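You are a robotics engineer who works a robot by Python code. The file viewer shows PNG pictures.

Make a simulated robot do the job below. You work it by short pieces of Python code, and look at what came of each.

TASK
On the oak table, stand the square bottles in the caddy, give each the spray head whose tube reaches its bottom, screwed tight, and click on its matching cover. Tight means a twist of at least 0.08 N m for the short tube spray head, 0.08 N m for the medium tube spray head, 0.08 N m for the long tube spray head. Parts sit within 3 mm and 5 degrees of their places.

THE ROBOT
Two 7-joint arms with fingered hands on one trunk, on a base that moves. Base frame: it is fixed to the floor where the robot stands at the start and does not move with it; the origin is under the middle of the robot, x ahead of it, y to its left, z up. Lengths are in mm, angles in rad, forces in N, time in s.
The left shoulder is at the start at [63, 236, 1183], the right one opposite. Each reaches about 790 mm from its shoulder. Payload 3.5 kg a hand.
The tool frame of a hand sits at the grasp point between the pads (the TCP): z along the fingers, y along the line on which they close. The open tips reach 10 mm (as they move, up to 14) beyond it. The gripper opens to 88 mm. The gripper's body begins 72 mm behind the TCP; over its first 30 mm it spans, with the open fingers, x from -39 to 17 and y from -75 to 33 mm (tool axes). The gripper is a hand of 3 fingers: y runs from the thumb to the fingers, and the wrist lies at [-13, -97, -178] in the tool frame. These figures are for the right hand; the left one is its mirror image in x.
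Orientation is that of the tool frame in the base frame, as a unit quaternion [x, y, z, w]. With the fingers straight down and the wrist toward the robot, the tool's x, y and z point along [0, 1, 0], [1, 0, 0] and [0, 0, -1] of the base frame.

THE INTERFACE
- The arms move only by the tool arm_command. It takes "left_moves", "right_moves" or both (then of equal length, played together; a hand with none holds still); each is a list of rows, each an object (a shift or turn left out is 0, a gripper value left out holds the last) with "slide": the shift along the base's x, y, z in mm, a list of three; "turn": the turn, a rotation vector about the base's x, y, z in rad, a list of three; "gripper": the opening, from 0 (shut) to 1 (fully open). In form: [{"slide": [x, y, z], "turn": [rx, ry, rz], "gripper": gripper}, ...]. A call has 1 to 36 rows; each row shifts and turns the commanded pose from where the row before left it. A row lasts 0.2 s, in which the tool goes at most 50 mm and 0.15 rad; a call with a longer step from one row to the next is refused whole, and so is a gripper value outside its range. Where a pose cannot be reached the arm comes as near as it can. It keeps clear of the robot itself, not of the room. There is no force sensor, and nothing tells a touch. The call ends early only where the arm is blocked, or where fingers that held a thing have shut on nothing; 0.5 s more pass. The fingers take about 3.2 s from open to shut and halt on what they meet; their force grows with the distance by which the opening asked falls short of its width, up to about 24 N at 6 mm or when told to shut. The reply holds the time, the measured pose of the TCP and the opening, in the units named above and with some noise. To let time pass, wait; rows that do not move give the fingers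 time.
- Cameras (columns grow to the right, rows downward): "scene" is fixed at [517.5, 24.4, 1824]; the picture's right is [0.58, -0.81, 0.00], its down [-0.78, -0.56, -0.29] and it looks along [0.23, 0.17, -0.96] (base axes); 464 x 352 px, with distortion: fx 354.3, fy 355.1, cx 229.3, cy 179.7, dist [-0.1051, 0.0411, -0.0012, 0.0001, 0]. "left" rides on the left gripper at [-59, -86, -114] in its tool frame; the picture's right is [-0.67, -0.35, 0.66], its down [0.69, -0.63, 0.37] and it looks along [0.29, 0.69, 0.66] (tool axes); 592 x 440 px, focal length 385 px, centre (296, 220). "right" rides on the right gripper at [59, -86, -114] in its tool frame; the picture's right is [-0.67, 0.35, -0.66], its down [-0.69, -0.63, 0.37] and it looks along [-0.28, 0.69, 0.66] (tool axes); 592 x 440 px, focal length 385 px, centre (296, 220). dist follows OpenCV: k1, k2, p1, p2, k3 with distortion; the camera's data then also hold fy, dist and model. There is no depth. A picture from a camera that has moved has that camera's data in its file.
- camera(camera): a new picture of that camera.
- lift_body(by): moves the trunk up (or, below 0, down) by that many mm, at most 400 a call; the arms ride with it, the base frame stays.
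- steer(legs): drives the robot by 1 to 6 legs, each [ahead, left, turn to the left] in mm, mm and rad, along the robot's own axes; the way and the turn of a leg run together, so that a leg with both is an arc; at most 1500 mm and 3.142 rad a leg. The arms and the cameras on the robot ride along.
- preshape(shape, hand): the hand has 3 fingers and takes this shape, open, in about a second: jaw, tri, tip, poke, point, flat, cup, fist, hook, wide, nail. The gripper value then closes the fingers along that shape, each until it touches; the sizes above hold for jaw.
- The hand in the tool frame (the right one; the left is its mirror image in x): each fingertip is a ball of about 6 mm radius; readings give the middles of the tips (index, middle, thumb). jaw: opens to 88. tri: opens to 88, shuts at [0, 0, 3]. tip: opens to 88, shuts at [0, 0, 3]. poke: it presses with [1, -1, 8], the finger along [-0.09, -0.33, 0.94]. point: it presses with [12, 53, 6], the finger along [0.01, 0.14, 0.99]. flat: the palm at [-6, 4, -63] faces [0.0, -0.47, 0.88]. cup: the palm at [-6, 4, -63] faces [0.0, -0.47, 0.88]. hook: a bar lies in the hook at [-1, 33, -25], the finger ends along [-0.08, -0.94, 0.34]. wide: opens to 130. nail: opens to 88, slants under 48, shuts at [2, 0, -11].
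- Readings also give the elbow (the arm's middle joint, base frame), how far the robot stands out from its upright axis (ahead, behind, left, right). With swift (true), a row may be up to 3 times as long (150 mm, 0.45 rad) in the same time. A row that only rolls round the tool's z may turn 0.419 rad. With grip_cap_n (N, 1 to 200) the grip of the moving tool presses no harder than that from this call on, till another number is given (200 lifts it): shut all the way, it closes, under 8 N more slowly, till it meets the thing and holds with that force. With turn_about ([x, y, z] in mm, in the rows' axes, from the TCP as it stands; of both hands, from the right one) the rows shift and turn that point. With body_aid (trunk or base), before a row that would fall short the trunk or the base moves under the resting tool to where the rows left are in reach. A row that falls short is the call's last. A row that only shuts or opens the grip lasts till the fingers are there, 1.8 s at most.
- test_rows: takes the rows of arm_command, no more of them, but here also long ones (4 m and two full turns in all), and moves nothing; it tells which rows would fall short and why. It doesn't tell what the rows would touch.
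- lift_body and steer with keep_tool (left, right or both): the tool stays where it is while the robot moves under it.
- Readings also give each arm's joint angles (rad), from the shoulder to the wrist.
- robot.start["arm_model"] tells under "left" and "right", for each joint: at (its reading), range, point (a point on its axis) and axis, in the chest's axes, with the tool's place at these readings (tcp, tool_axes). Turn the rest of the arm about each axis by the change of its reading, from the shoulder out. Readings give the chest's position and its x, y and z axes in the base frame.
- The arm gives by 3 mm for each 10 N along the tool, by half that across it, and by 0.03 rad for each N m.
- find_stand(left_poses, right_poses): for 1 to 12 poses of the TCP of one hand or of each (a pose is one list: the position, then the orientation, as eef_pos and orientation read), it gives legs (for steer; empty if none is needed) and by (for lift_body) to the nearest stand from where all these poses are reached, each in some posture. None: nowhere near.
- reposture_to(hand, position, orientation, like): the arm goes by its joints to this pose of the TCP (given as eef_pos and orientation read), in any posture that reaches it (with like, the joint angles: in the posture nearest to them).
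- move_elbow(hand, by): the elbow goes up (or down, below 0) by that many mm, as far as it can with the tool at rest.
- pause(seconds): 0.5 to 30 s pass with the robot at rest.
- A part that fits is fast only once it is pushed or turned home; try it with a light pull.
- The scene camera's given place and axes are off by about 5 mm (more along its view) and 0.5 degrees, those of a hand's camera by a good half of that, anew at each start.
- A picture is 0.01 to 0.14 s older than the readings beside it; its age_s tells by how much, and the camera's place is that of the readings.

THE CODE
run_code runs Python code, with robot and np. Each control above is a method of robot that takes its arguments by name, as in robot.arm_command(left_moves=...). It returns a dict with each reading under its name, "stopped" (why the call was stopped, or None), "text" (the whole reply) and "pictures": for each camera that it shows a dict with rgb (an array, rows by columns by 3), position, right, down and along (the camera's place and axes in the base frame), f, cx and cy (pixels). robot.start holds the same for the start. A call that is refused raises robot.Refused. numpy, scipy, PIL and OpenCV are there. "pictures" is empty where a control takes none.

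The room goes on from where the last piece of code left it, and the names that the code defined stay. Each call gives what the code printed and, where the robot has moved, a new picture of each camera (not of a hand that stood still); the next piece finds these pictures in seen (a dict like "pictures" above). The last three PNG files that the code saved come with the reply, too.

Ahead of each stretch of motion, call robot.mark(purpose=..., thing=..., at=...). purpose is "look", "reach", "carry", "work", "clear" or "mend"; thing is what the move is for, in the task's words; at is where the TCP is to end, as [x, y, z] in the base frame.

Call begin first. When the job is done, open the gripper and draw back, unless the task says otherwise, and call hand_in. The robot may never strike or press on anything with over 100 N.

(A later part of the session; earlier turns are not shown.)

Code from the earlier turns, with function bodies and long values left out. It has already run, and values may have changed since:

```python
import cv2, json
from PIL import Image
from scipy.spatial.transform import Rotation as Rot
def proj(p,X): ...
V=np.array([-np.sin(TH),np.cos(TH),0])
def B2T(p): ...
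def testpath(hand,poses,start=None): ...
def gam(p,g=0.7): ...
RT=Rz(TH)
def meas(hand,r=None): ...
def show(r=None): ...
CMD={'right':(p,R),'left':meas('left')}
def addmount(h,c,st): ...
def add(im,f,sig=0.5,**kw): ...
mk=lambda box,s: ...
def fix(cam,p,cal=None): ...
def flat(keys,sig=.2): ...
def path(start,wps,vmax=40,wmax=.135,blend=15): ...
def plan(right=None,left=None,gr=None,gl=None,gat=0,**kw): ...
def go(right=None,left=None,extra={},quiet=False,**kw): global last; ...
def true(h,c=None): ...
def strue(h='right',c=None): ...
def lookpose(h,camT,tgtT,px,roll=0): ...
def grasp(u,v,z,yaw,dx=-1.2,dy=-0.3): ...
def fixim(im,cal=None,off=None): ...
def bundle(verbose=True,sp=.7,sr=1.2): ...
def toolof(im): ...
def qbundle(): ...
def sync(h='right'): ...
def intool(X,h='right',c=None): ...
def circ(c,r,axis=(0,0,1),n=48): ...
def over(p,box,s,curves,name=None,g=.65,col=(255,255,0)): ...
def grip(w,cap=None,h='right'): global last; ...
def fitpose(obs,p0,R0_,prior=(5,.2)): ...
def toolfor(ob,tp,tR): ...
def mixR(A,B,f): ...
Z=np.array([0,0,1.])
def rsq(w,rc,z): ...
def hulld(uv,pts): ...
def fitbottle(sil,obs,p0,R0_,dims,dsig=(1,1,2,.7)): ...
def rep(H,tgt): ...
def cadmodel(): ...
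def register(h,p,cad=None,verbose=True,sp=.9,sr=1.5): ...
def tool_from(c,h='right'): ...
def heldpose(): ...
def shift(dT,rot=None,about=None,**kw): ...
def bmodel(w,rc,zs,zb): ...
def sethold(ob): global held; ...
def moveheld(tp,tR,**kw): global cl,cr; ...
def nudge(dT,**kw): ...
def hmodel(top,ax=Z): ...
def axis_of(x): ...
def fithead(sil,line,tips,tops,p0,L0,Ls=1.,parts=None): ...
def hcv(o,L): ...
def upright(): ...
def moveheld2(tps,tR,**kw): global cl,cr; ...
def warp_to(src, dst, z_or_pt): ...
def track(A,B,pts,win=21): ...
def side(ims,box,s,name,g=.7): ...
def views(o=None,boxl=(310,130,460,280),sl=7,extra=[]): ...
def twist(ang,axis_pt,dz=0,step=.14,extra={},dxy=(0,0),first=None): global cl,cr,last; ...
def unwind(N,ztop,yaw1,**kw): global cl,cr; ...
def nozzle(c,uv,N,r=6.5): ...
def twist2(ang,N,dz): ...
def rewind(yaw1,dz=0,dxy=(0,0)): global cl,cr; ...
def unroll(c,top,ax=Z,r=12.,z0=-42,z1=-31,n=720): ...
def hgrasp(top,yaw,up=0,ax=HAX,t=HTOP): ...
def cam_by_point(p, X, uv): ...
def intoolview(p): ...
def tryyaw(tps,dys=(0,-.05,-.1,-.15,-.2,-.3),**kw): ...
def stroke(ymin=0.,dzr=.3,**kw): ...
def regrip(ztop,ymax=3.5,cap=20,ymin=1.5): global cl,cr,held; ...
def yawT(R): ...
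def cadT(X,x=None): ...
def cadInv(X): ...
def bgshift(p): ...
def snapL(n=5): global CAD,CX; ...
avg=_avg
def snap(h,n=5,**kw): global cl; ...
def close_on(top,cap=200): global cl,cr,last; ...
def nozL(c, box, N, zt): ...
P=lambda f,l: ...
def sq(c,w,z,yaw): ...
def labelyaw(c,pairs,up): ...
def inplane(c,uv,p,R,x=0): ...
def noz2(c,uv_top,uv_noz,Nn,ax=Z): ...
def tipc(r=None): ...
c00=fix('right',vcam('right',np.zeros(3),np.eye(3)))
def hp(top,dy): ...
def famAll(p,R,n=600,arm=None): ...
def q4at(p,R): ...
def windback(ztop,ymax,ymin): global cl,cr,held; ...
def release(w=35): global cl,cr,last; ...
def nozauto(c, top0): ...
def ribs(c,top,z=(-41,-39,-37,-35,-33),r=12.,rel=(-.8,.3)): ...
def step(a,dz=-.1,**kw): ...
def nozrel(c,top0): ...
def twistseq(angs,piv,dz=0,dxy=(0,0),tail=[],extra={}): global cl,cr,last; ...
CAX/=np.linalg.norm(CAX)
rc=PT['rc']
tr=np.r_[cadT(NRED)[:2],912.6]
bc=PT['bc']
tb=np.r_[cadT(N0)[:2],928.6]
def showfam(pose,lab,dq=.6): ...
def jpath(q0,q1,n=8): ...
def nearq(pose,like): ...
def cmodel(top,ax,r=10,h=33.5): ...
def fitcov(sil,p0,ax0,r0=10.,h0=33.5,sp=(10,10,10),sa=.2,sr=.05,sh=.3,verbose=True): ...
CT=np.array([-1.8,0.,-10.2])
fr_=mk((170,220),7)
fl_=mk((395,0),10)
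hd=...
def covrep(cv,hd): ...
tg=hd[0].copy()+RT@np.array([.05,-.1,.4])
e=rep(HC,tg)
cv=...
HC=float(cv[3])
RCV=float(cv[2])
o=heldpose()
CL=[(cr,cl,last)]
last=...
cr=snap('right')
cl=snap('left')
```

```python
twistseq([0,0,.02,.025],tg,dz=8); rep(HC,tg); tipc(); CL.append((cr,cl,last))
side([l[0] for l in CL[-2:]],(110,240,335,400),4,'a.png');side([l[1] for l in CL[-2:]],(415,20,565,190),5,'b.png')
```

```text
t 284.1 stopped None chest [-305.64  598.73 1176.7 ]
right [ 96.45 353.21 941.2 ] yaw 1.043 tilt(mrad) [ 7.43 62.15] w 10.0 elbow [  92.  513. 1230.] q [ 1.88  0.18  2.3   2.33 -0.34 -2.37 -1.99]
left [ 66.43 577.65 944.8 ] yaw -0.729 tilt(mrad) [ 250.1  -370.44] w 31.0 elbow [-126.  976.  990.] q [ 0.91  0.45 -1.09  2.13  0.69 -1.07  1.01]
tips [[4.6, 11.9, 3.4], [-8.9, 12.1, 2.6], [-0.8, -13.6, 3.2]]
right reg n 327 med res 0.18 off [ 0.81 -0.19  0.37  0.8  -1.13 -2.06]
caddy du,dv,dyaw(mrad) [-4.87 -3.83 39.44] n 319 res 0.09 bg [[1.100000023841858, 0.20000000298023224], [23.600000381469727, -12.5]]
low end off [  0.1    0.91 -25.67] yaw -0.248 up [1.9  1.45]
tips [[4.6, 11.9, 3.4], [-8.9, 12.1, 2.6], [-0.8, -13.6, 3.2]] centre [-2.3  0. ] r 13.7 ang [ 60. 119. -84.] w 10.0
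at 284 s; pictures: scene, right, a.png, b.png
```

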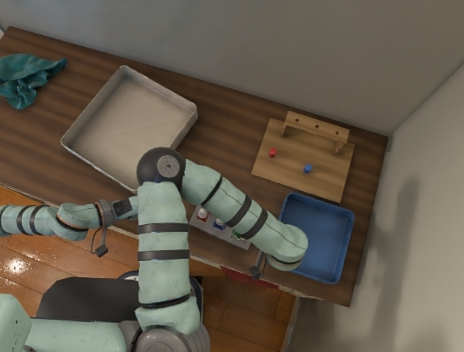

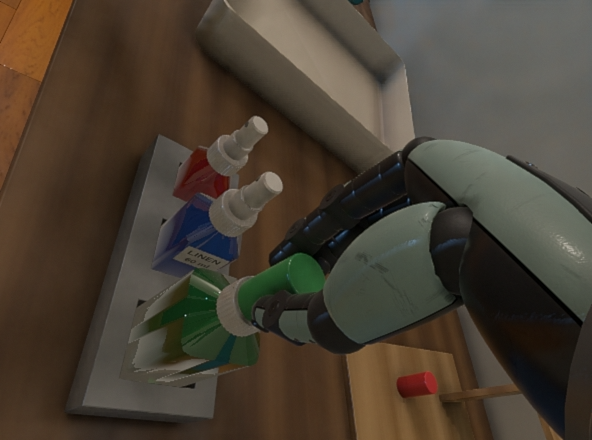

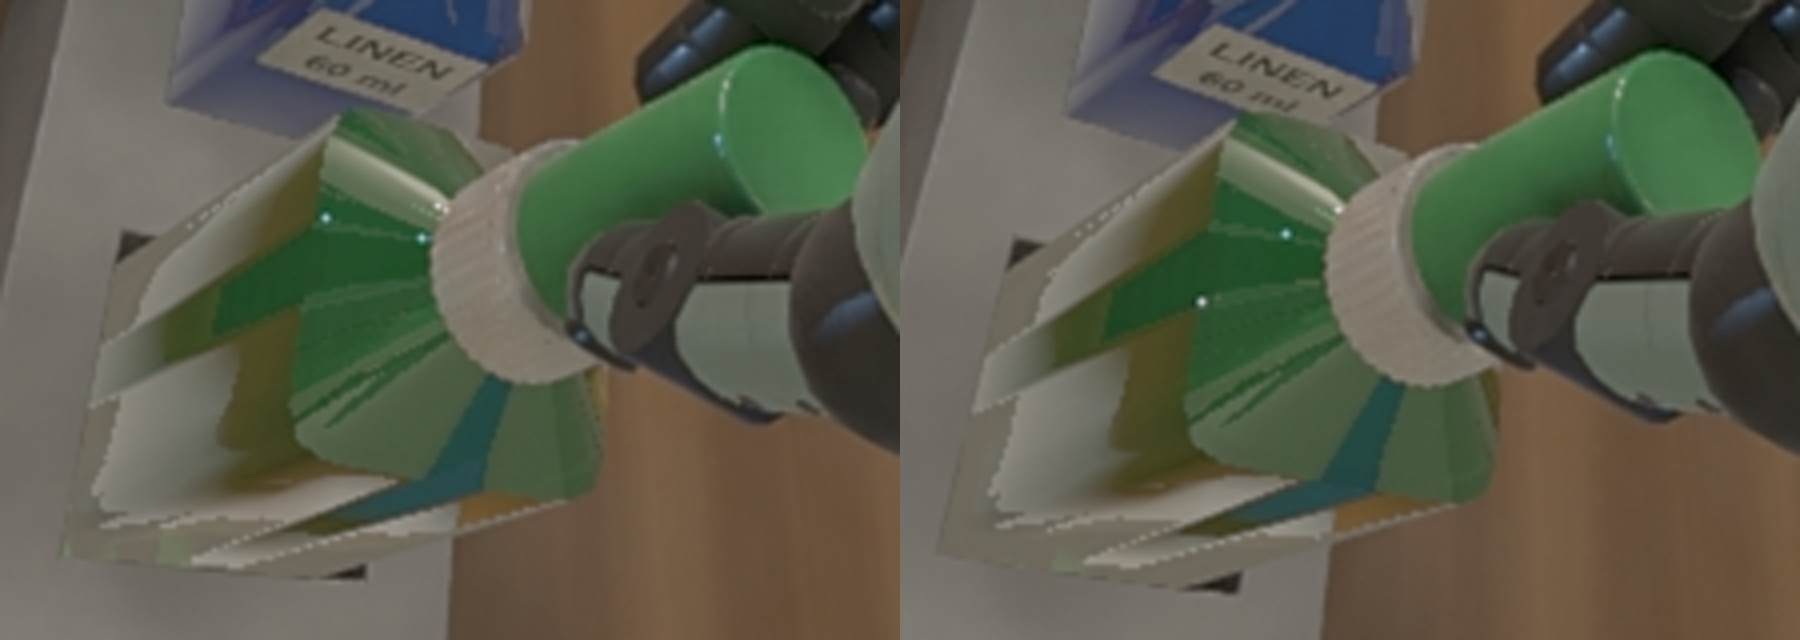

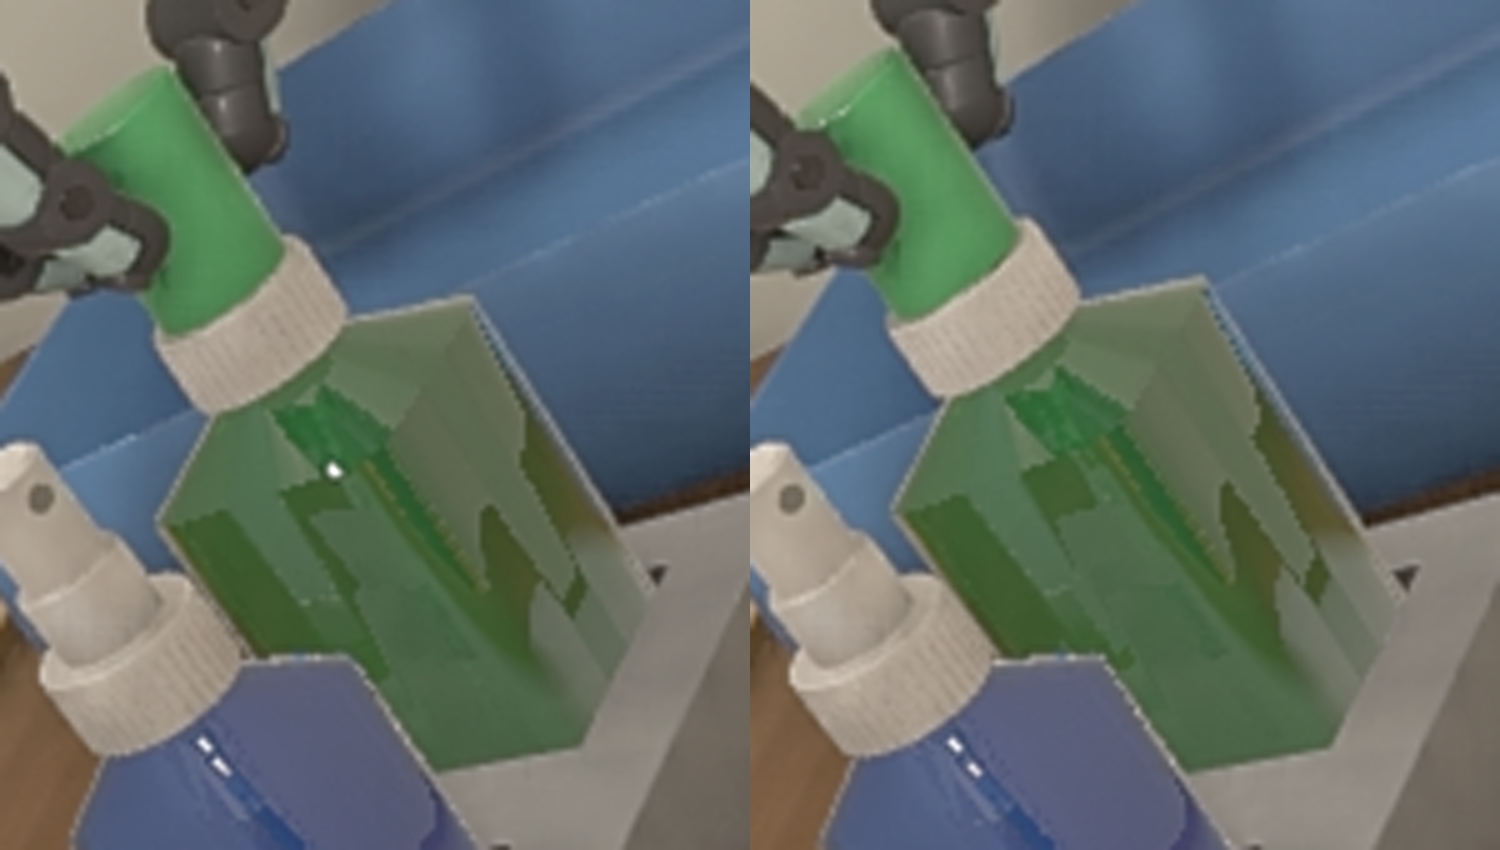

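```python
last=robot.arm_command(right_moves=[{'slide':(RT@[-.4,-.3,-2.4]).tolist()},{'slide':(RT@[-.3,-.2,-2.]).tolist()}]); cr=snap('right'); rep(HC,tg)
robot.mark(purpose='clear',thing='green cover',at=(tg+25*Z).tolist())
release(34); CL.append((cr,cl,last)); over(cl,(405,15,565,190),6,cmodel(tg+3.2*Z,Z,RCV,HC)+hmodel(tg)[2:],'b.png')
robot.mark(purpose='reach',thing='blue cover',at=hgrasp(bc,.6,0,CAX,CT)[0].tolist())
p,R=tool_from(cr); CMD['right']=(p,R); m_=(tg+bc)/2; m_[2]=965
go(right=[(p+30*Z,R),hgrasp(m_,.8,0,CAX,CT),hgrasp(bc,.6,65,CAX,CT),hgrasp(bc,.6,28,CAX,CT)],vmax=36)
pb=avg('right',5); c_=fix('right',pb); over(c_,(150,230,330,380),6,cmodel(bc,Z,RCV,33.2),'a.png'); print(proj(c_,bc))
```

```text
right reg n 335 med res 0.18 off [ 0.67  0.91 -0.17 -0.5  -1.51 -2.83]
low end off [ -0.69   0.29 -29.41] yaw -0.249 up [2.44 0.93]
right reg n 333 med res 0.19 off [ 0.69  1.06 -0.21 -0.45 -1.28 -2.58]
caddy du,dv,dyaw(mrad) [-4.86 -3.99 38.96] n 321 res 0.09 bg [[0.699999988079071, -0.0], [-50.900001525878906, 28.799999237060547]]
recovery cam [-0.11 -0.11 -0.06] [ 0.19  0.46 -0.1 ] reported [-0.12 -0.07 -0.1 ]
t 289.1 stopped None chest [-304.28  597.69 1175.6 ]
right [344.58 223.08 859.3 ] yaw 0.604 tilt(mrad) [40.28  7.72] w 32.5 elbow [ 116.  386. 1125.] q [ 1.44  0.48  2.19  1.15 -0.32 -1.67 -1.38]
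left [ 66.44 578.38 946.6 ] yaw -0.732 tilt(mrad) [ 249.5  -370.69] w 31.0 elbow [-128.  976.  990.] q [ 0.91  0.45 -1.09  2.13  0.69 -1.07  1.01]
tips [[3.9, 23.1, 2.9], [-10.2, 23.5, 3.6], [0.1, -24.2, 3.0]]
[[255.2  291.59]]
at 289 s; pictures: scene, right, b.png, a.png
```

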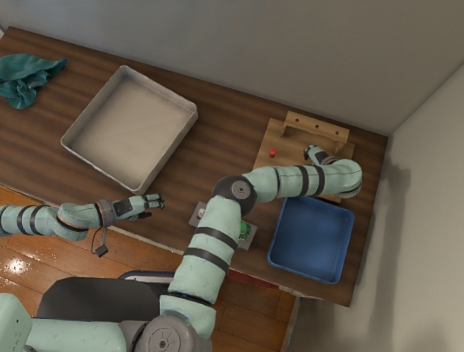

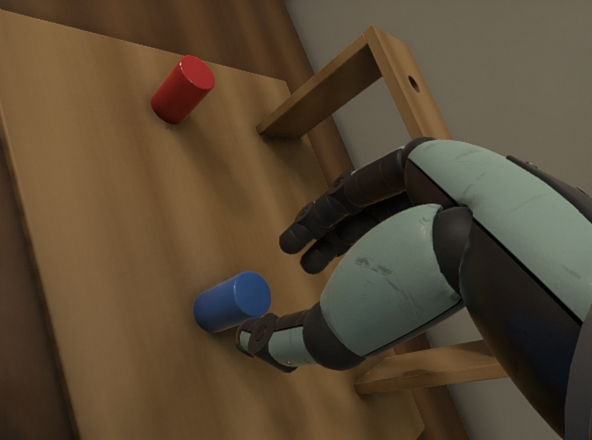

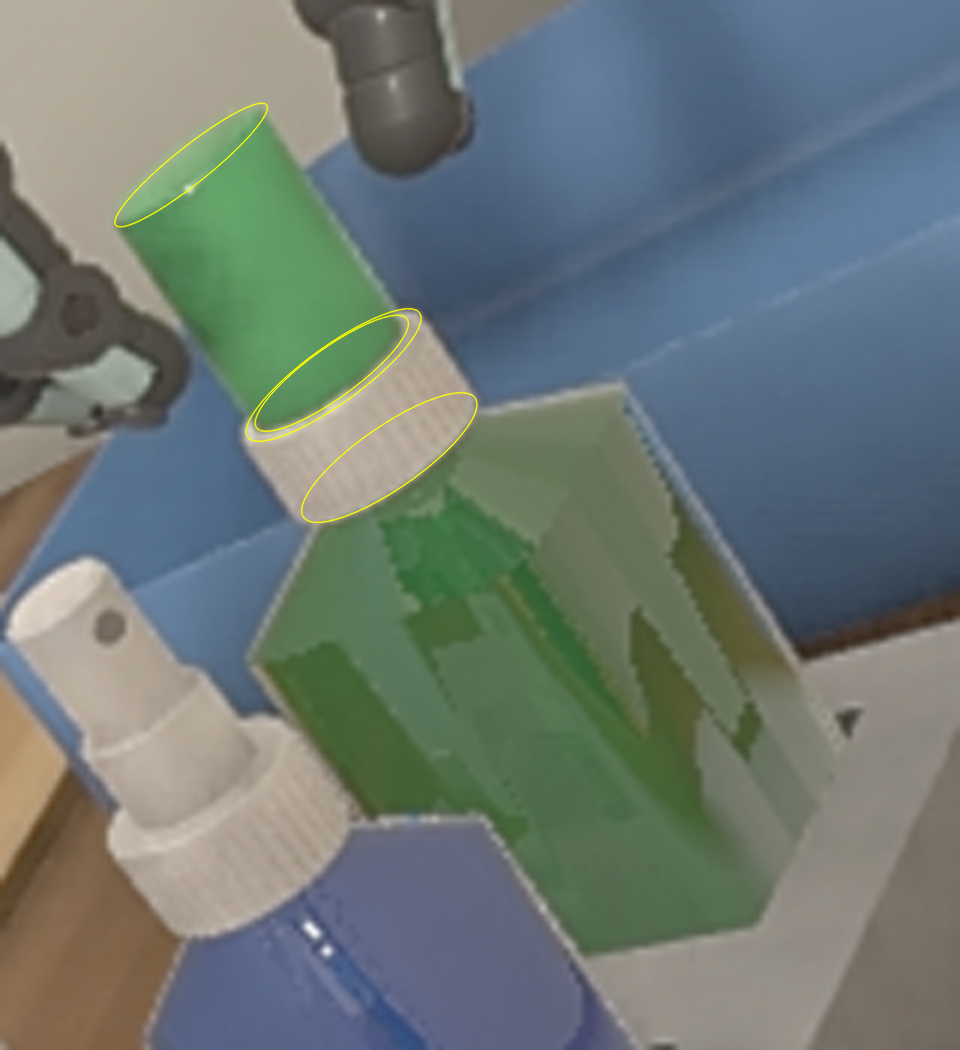

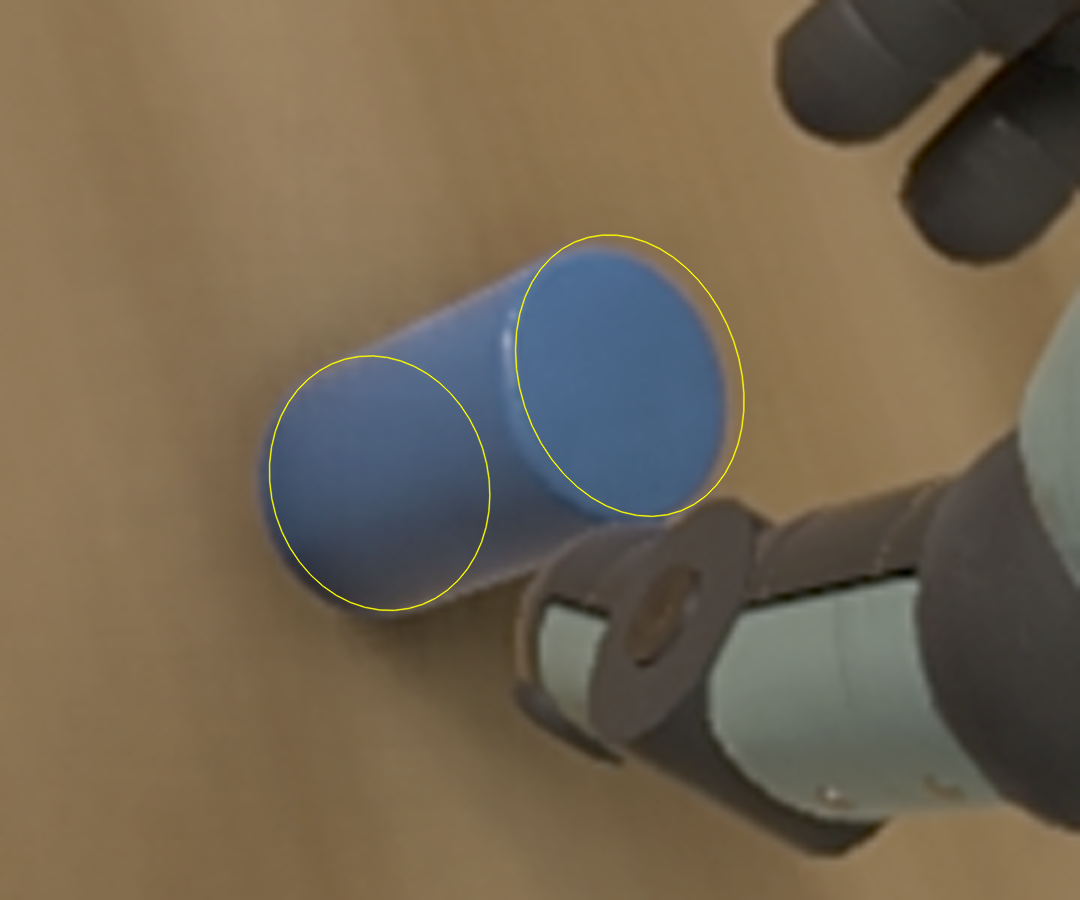

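```python
import inspect
print(B2T(bc),B2T(rc),B2T(tr),B2T(tb),B2T(tg),CT,CAX,HC,RCV)
print(last['text'])
```

```text
[346.   222.78 840.65] [360.9  336.94 840.58] [109.49 468.13 912.6 ] [103.51 413.46 928.6 ] [ 97.59 352.48 944.15] [ -1.8   0.  -10.2] [-0.02  0.04 -1.  ] 32.398700563172376 10.334875028433952
time: 289.1
left_eef_pos: [559.4, 291.8, 946.6]
left_orientation: [0.828, 0.512, 0.075, 0.217]
left_gripper_width: 31.0
left_shape: jaw
left_fingertips: [[-4.7, 21.5, 2.8], [8.5, 21.8, 2.5], [0.2, -21.7, 2.1]]
left_joint angles: [0.906, 0.449, -1.086, 2.129, 0.686, -1.07, 1.007]
left_elbow: [258.3, 616.0, 990.1]
right_eef_pos: [928.6, 32.4, 859.3]
right_orientation: [0.33, 0.944, 0.015, 0.014]
right_gripper_width: 32.5
right_shape: jaw
right_fingertips: [[3.9, 23.1, 2.9], [-10.2, 23.5, 3.6], [0.1, -24.2, 3.0]]
right_joint angles: [1.438, 0.483, 2.185, 1.148, -0.316, -1.674, -1.382]
right_elbow: [662.2, 121.8, 1125.0]
right joints allow a turn about the tool's z of: [1.396, -0.698]
trunk travel left (down, up): [-252.0, 203.0]
robot x, y, heading: [192.8, 202.0, 0.586]
stands out: [574.0, 262.0, 371.0, 646.0]
chest position: [199.0, 202.8, 1175.6]
chest axes: [[0.8263, 0.552, -0.1118], [-0.5554, 0.8316, 0.0011], [0.0936, 0.0612, 0.9937]]
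at 289 s; pictures: none, as the robot has not moved
```

```python
pb=avg('right')
c=cam_by_point(pb,bc,(252.4,293.3))
over(c,(200,230,330,380),7,cmodel(bc,Z,10.3,33)+[bc[None]],'a.png')
Image.fromarray(pb['rgb']).save('b.png')
p,R=tool_from(c); print(B2T(p),B2T(meas('right')[0]),B2T(hgrasp(bc,.6,0,CAX,CT)[0]))
sc=avg('scene'); Image.fromarray(cv2.resize(sc['rgb'],None,fx=2.5,fy=2.5,interpolation=cv2.INTER_CUBIC)).save('c.png')
```

```text
[347.41 221.68 859.7 ] [344.58 223.08 859.3 ] [345.44 224.33 830.42]
at 289 s; pictures: a.png, b.png, c.png
```

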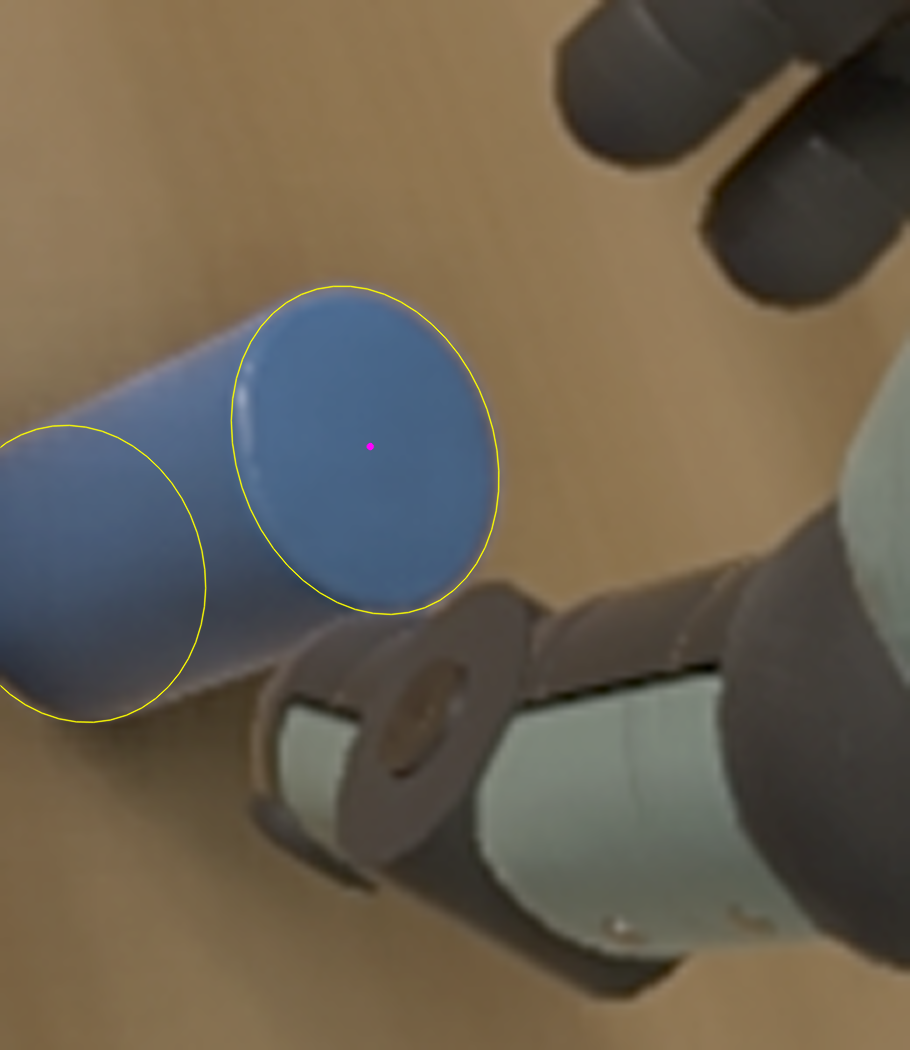

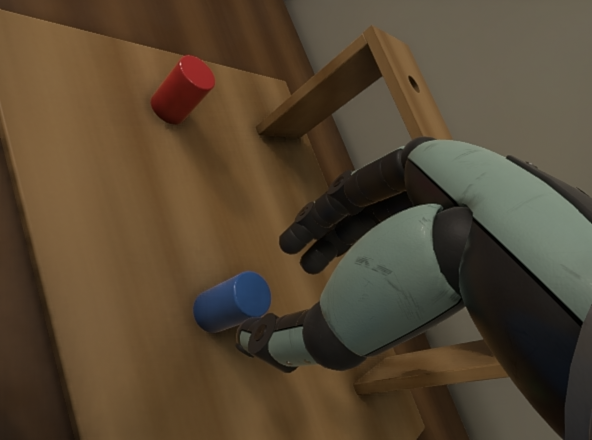

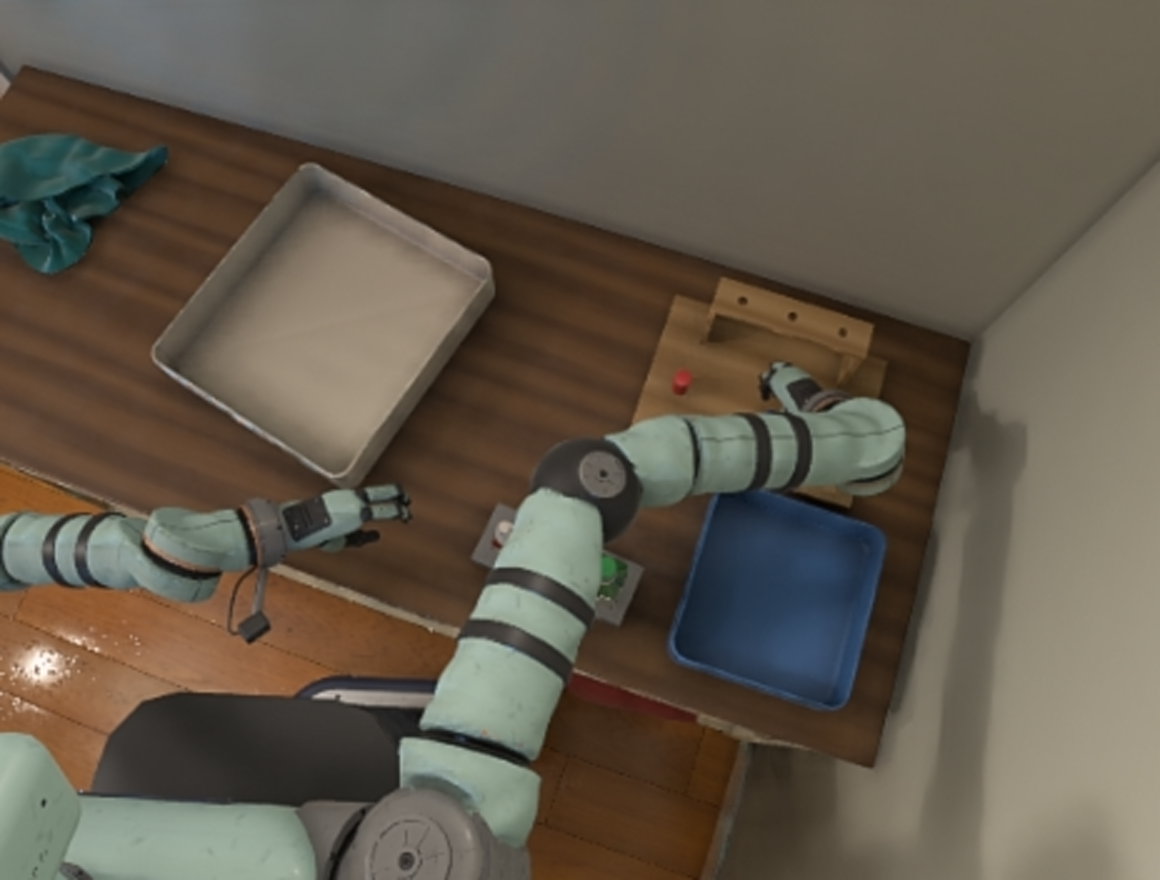

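```python
CMD['right']=tool_from(cam_by_point(pb,bc,(252.4,293.3)))
go(right=[hgrasp(bc,.6,0,CAX,CT)],vmax=14)
c00['rgb']=avg('right')['rgb']; over(c00,(200,210,360,380),7,cmodel(CT,CAX,10.3,33),'a.png');
```

```text
t 290.4 stopped None chest [-304.38  597.72 1175.7 ]
right [342.9  225.47 828.2 ] yaw 0.596 tilt(mrad) [43.98  2.38] w 32.5 elbow [ 112.  383. 1108.] q [ 1.39  0.47  2.23  1.12 -0.3  -1.61 -1.44]
left [ 66.51 578.25 946.6 ] yaw -0.732 tilt(mrad) [ 249.5  -370.69] w 31.0 elbow [-128.  976.  990.] q [ 0.91  0.45 -1.09  2.13  0.69 -1.07  1.01]
tips [[3.9, 23.1, 2.9], [-10.2, 23.5, 3.6], [0.1, -24.2, 3.0]]
at 290 s; pictures: scene, right, a.png
```

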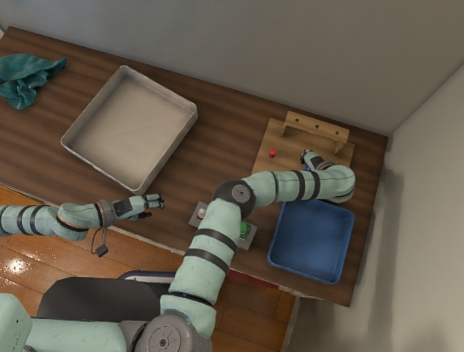

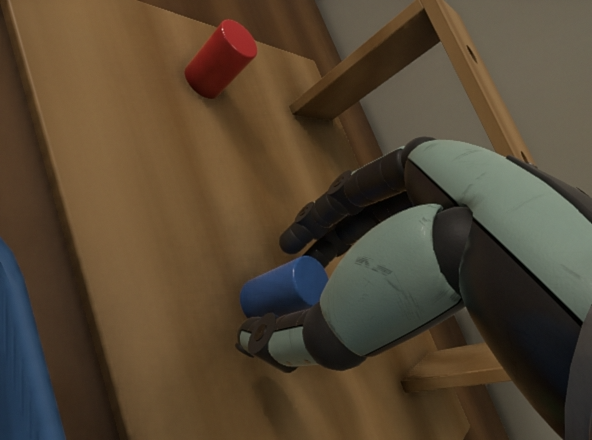

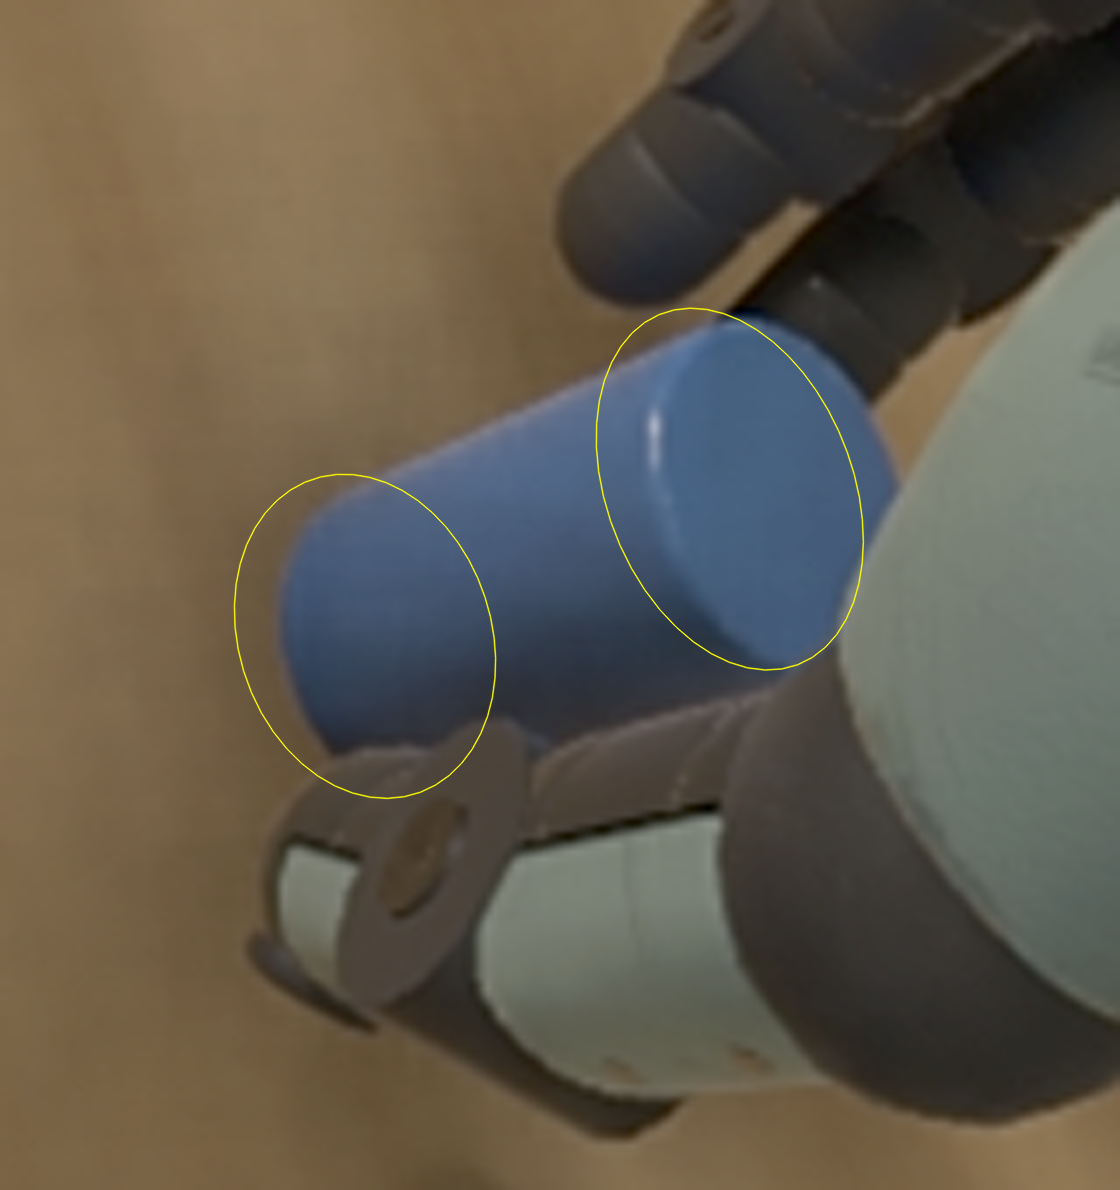

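```python
pn=avg('right'); c00['rgb']=pn['rgb']
f=mk((200,210,360,380),7)
sil=P(f,[(282,600),(288,680),(315,735),(300,540),(350,493),(450,443),(550,398),(650,352),(740,314),(800,335),(860,400),(890,465)])
cv=fitcov([(c00,sil)],CT,CAX,10.3,33,sa=.02)
print('tool-frame',cv)
f1=mk((200,230,330,380),7)
sil1=P(f1,[(100,395),(200,345),(280,302),(345,286),(420,318),(475,390),(499,480),(480,565),(440,604),(200,685),(130,712)])
cv2=fitcov([(fix('right',pn),sil),(fix('right',pb),sil1)],bc,Z,10.3,33,sa=.005,sr=.2,sh=1)
p,R=tool_from(fix('right',pn)); print(B2T(cv2[0]),R.T@(cv2[0]-p),R.T@cv2[1])
over(c00,(200,210,360,380),7,cmodel(R.T@(cv2[0]-p),R.T@cv2[1],cv2[2],cv2[3]),'a.png');
```

```text
res [-0.1  0.2 -0.  -0.1 -0.   0.2 -0.2 -0.5  0.4  0.5 -0.1 -0.4] r,h (np.float64(10.29480186876344), np.float64(33.06569105937567))
tool-frame (array([ -3.82,   0.65, -12.52]), array([-0.02,  0.06, -1.  ]), np.float64(10.29480186876344), np.float64(33.06569105937567))
res [ 0.   0.2 -0.2  0.  -0.2  0.5  0.5  0.6  1.6  1.1  0.1 -0.6 -0.8 -0.7 -0.2 -0.4 -0.5 -0.5  0.2  0.7  0.4 -0.4 -0.1] r,h (np.float64(10.874930323194812), np.float64(34.39924584809323))
[349.39 222.8  835.22] [-6.9   3.83 -8.27] [-0.03  0.04 -1.  ]
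Traceback (most recent call last):
  File "code155", line 10, in <module>
    over(c00,(200,210,360,380),7,cmodel(R.T@(cv2[0]-p),R.T@cv2[1],cv2[2],cv2[3]),'a.png');
    ~~~~^^^^^^^^^^^^^^^^^^^^^^^^^^^^^^^^^^^^^^^^^^^^^^^^^^^^^^^^^^^^^^^^^^^^^^^^^^^^^^^^^
  File "code23", line 18, in over
    x0,y0,x1,y1=box; im=cv2.resize(gam(p,g)[y0:y1,x0:x1],None,fx=s,fy=s,interpolation=cv2.INTER_CUBIC)
                        ^^^^^^^^^^
AttributeError: 'tuple' object has no attribute 'resize'
at 290 s; pictures: none, as the robot has not moved
```

```python
import cv2
p,R=meas('right'); d=R@(np.array([-3.8,.6,-12.3])-CT)
last=robot.arm_command(right_moves=[{'slide':d.tolist()},{'gripper':0}],grip_cap_n=8); show(); tipc()
pn=avg('right'); c00['rgb']=pn['rgb']; over(c00,(200,210,360,380),7,cmodel(CT,CAX,10.3,33),'a.png');
```

```text
t 292.7 stopped None chest [-304.38  597.72 1175.7 ]
right [344.45 225.42 831.  ] yaw 0.596 tilt(mrad) [43.98  2.38] w 12.3 elbow [ 110.  384. 1112.] q [ 1.39  0.47  2.22  1.12 -0.31 -1.61 -1.43]
left [ 66.51 578.25 946.6 ] yaw -0.732 tilt(mrad) [ 249.5  -370.69] w 31.0 elbow [-128.  976.  990.] q [ 0.91  0.45 -1.09  2.13  0.69 -1.07  1.01]
tips [[5.4, 13.7, 3.1], [-9.2, 14.4, 2.8], [0.3, -12.3, 3.3]]
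tips [[5.4, 13.7, 3.1], [-9.2, 14.4, 2.8], [0.3, -12.3, 3.3]] centre [-2.5  1.7] r 14.3 ang [ 57. 118. -79.] w 12.3
at 293 s; pictures: scene, right, a.png
```

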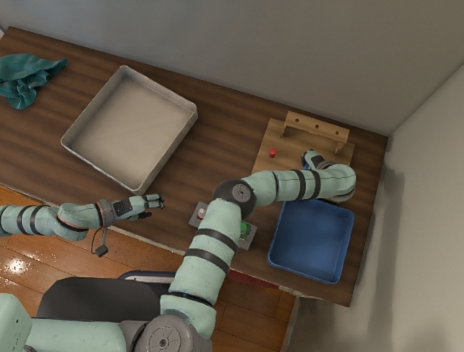

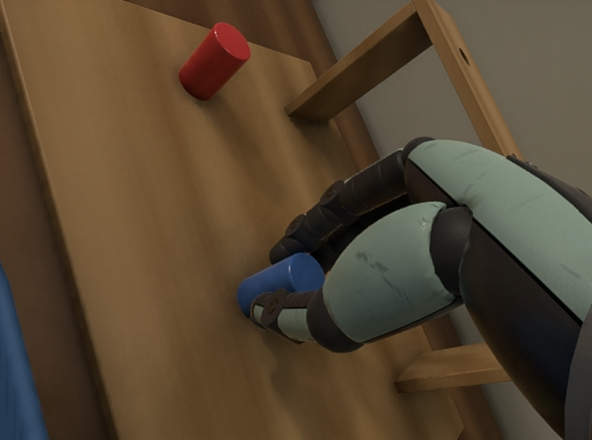

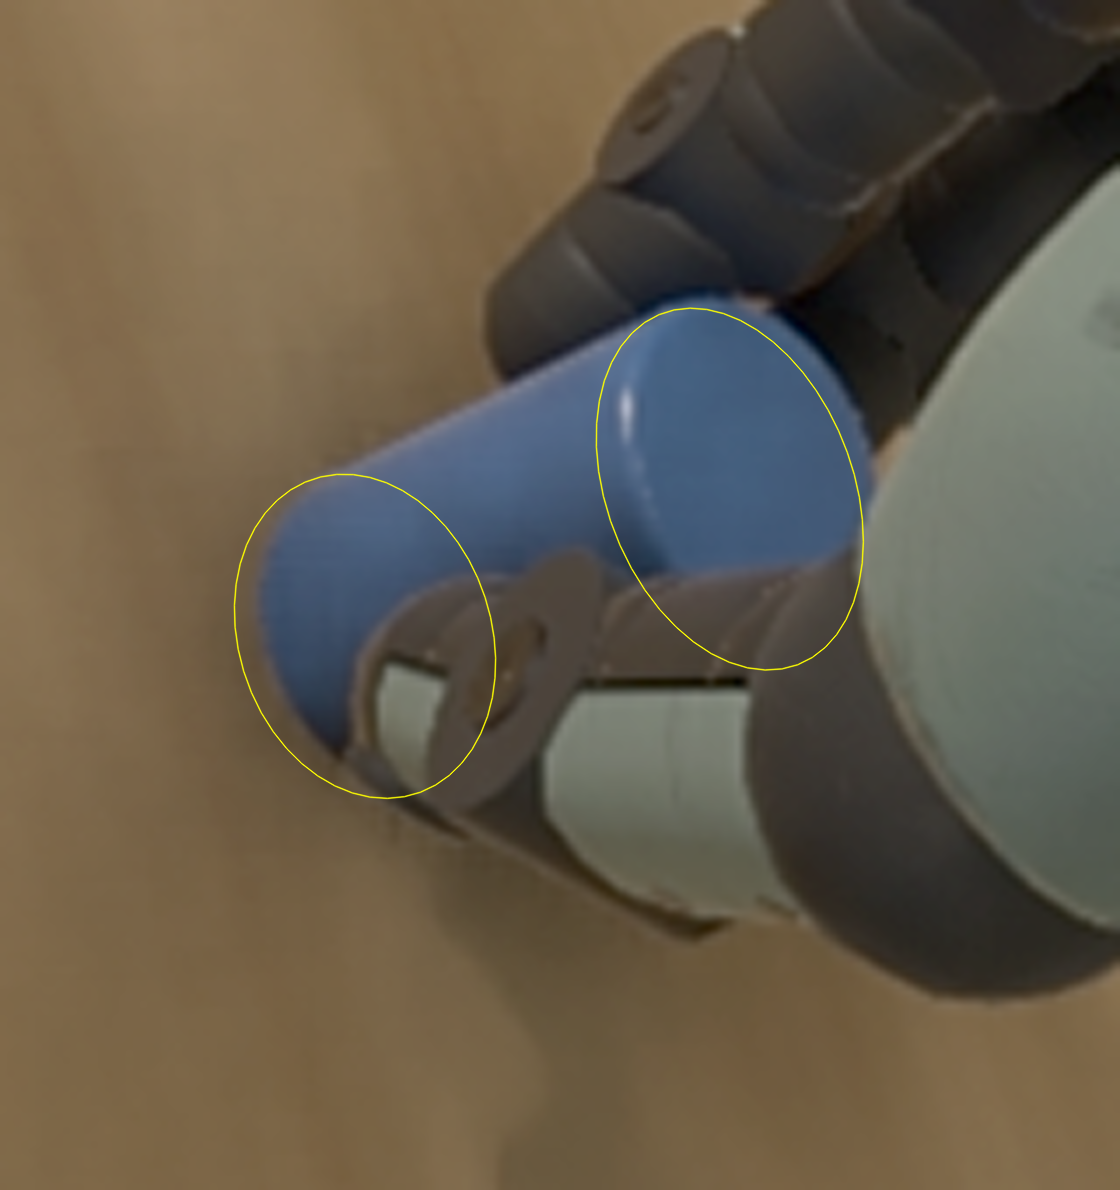

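```python
CTb=np.array([-2.5,1.0,-11.0])
held=(CTb.copy(),Rot.align_vectors([CAX],[Z])[0].as_matrix())
CMD['right']=meas('right')
p,R=CMD['right']
tgt=hgrasp(tb,1.05,HC+8,CAX,CTb)
mid=hgrasp(tb+RT@np.array([60,-25,0]),.98,HC+30,CAX,CTb)
print(testpath('right',[(p+70*Z,R),mid,tgt],last)['text'])
robot.mark(purpose='carry',thing='blue cover',at=hgrasp(tb,1.05,3,CAX,CTb)[0].round(1).tolist())
go(right=[(p+70*Z,R),mid,tgt],vmax=35)
cr=snap('right');cl=snap('left')
o=heldpose(); print(B2T(o[0]))
def boxat(c,X,w,h):
    u,v=proj(c,X)[0]; x0=int(np.clip(u-w/2,0,592-w)); y0=int(np.clip(v-h/2,0,440-h)); return (x0,y0,x0+w,y0+h)
bR=boxat(cr,tb,200,160); bL=boxat(cl,tb,160,160); print(bR,bL)
over(cr,bR,6,[],'a.png'); over(cl,bL,7,[],'b.png');
```

```text
every row is in reach
right fingertips at the last pose, as now bent (base frame): [[639.0, 159.0, 955.0], [652.0, 157.0, 955.0], [638.0, 133.0, 954.0]]
t 294.5 stopped stopped in row 1 (right hand): the arm was blocked; the commanded pose is now the measured one chest [-302.51  595.27 1174.6 ]
right [348.08 224.63 836.6 ] yaw 0.598 tilt(mrad) [41.26 -7.99] w 12.2 elbow [ 40. 340. 980.] q [ 0.81  0.39  1.18  1.13  0.8  -1.88 -0.65]
left [ 68.14 576.4  945.7 ] yaw -0.733 tilt(mrad) [ 247.84 -373.36] w 31.0 elbow [-127.  976.  990.] q [ 0.91  0.45 -1.08  2.13  0.69 -1.08  1.01]
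tips [[5.4, 13.7, 3.1], [-9.3, 12.7, 3.0], [0.5, -12.0, 3.1]]
time: 294.5
left_eef_pos: [561.6, 290.4, 945.7]
left_orientation: [0.828, 0.511, 0.074, 0.218]
left_gripper_width: 31.0
left_shape: jaw
left_fingertips: [[-4.7, 21.5, 2.8], [8.5, 21.8, 2.5], [0.2, -21.7, 2.1]]
left_joint angles: [0.909, 0.449, -1.082, 2.135, 0.691, -1.077, 1.011]
left_elbow: [259.0, 616.5, 990.0]
right_eef_pos: [931.5, 34.9, 836.6]
right_orientation: [0.333, 0.943, 0.009, 0.019]
right_gripper_width: 12.2
right_shape: jaw
right_fingertips: [[5.4, 13.7, 3.1], [-9.3, 12.7, 3.0], [0.5, -12.0, 3.1]]
right_joint angles: [0.808, 0.387, 1.175, 1.129, 0.796, -1.883, -0.653]
right_elbow: [603.0, 56.0, 979.6]
right joints allow a turn about the tool's z of: [2.618, -0.524]
trunk travel left (down, up): [-252.0, 202.0]
robot x, y, heading: [192.9, 202.0, 0.586]
stands out: [570.0, 262.0, 370.0, 642.0]
chest position: [201.4, 201.0, 1174.6]
chest axes: [[0.8262, 0.5518, -0.1135], [-0.5552, 0.8317, 0.0021], [0.0955, 0.0613, 0.9935]]
stopped in row 1 (right hand): the arm was blocked; the commanded pose is now the measured one
Traceback (most recent call last):
  File "code157", line 9, in <module>
    go(right=[(p+70*Z,R),mid,tgt],vmax=35)
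    ~~^^^^^^^^^^^^^^^^^^^^^^^^^^^^^^^^^^^^
  File "code17", line 34, in go
    if last['stopped']: print(last['text']); raise RuntimeError('stopped')
                                             ^^^^^^^^^^^^^^^^^^^^^^^^^^^^^
RuntimeError: stopped
at 295 s; pictures: scene, right
```

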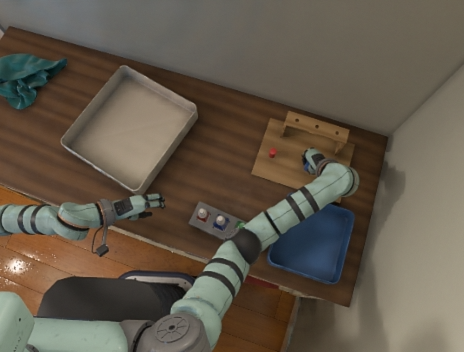

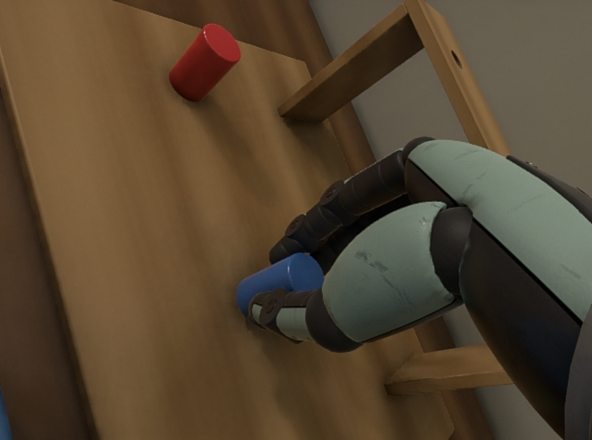

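```python
pl=avg('left'); Image.fromarray(cv2.resize(gam(pl,.7),None,fx=2,fy=2,interpolation=cv2.INTER_CUBIC)).save('a.png')
sc=avg('scene'); over(sc,(150,160,330,300),7,[],'b.png')
```

```text
at 295 s; pictures: a.png, b.png
```

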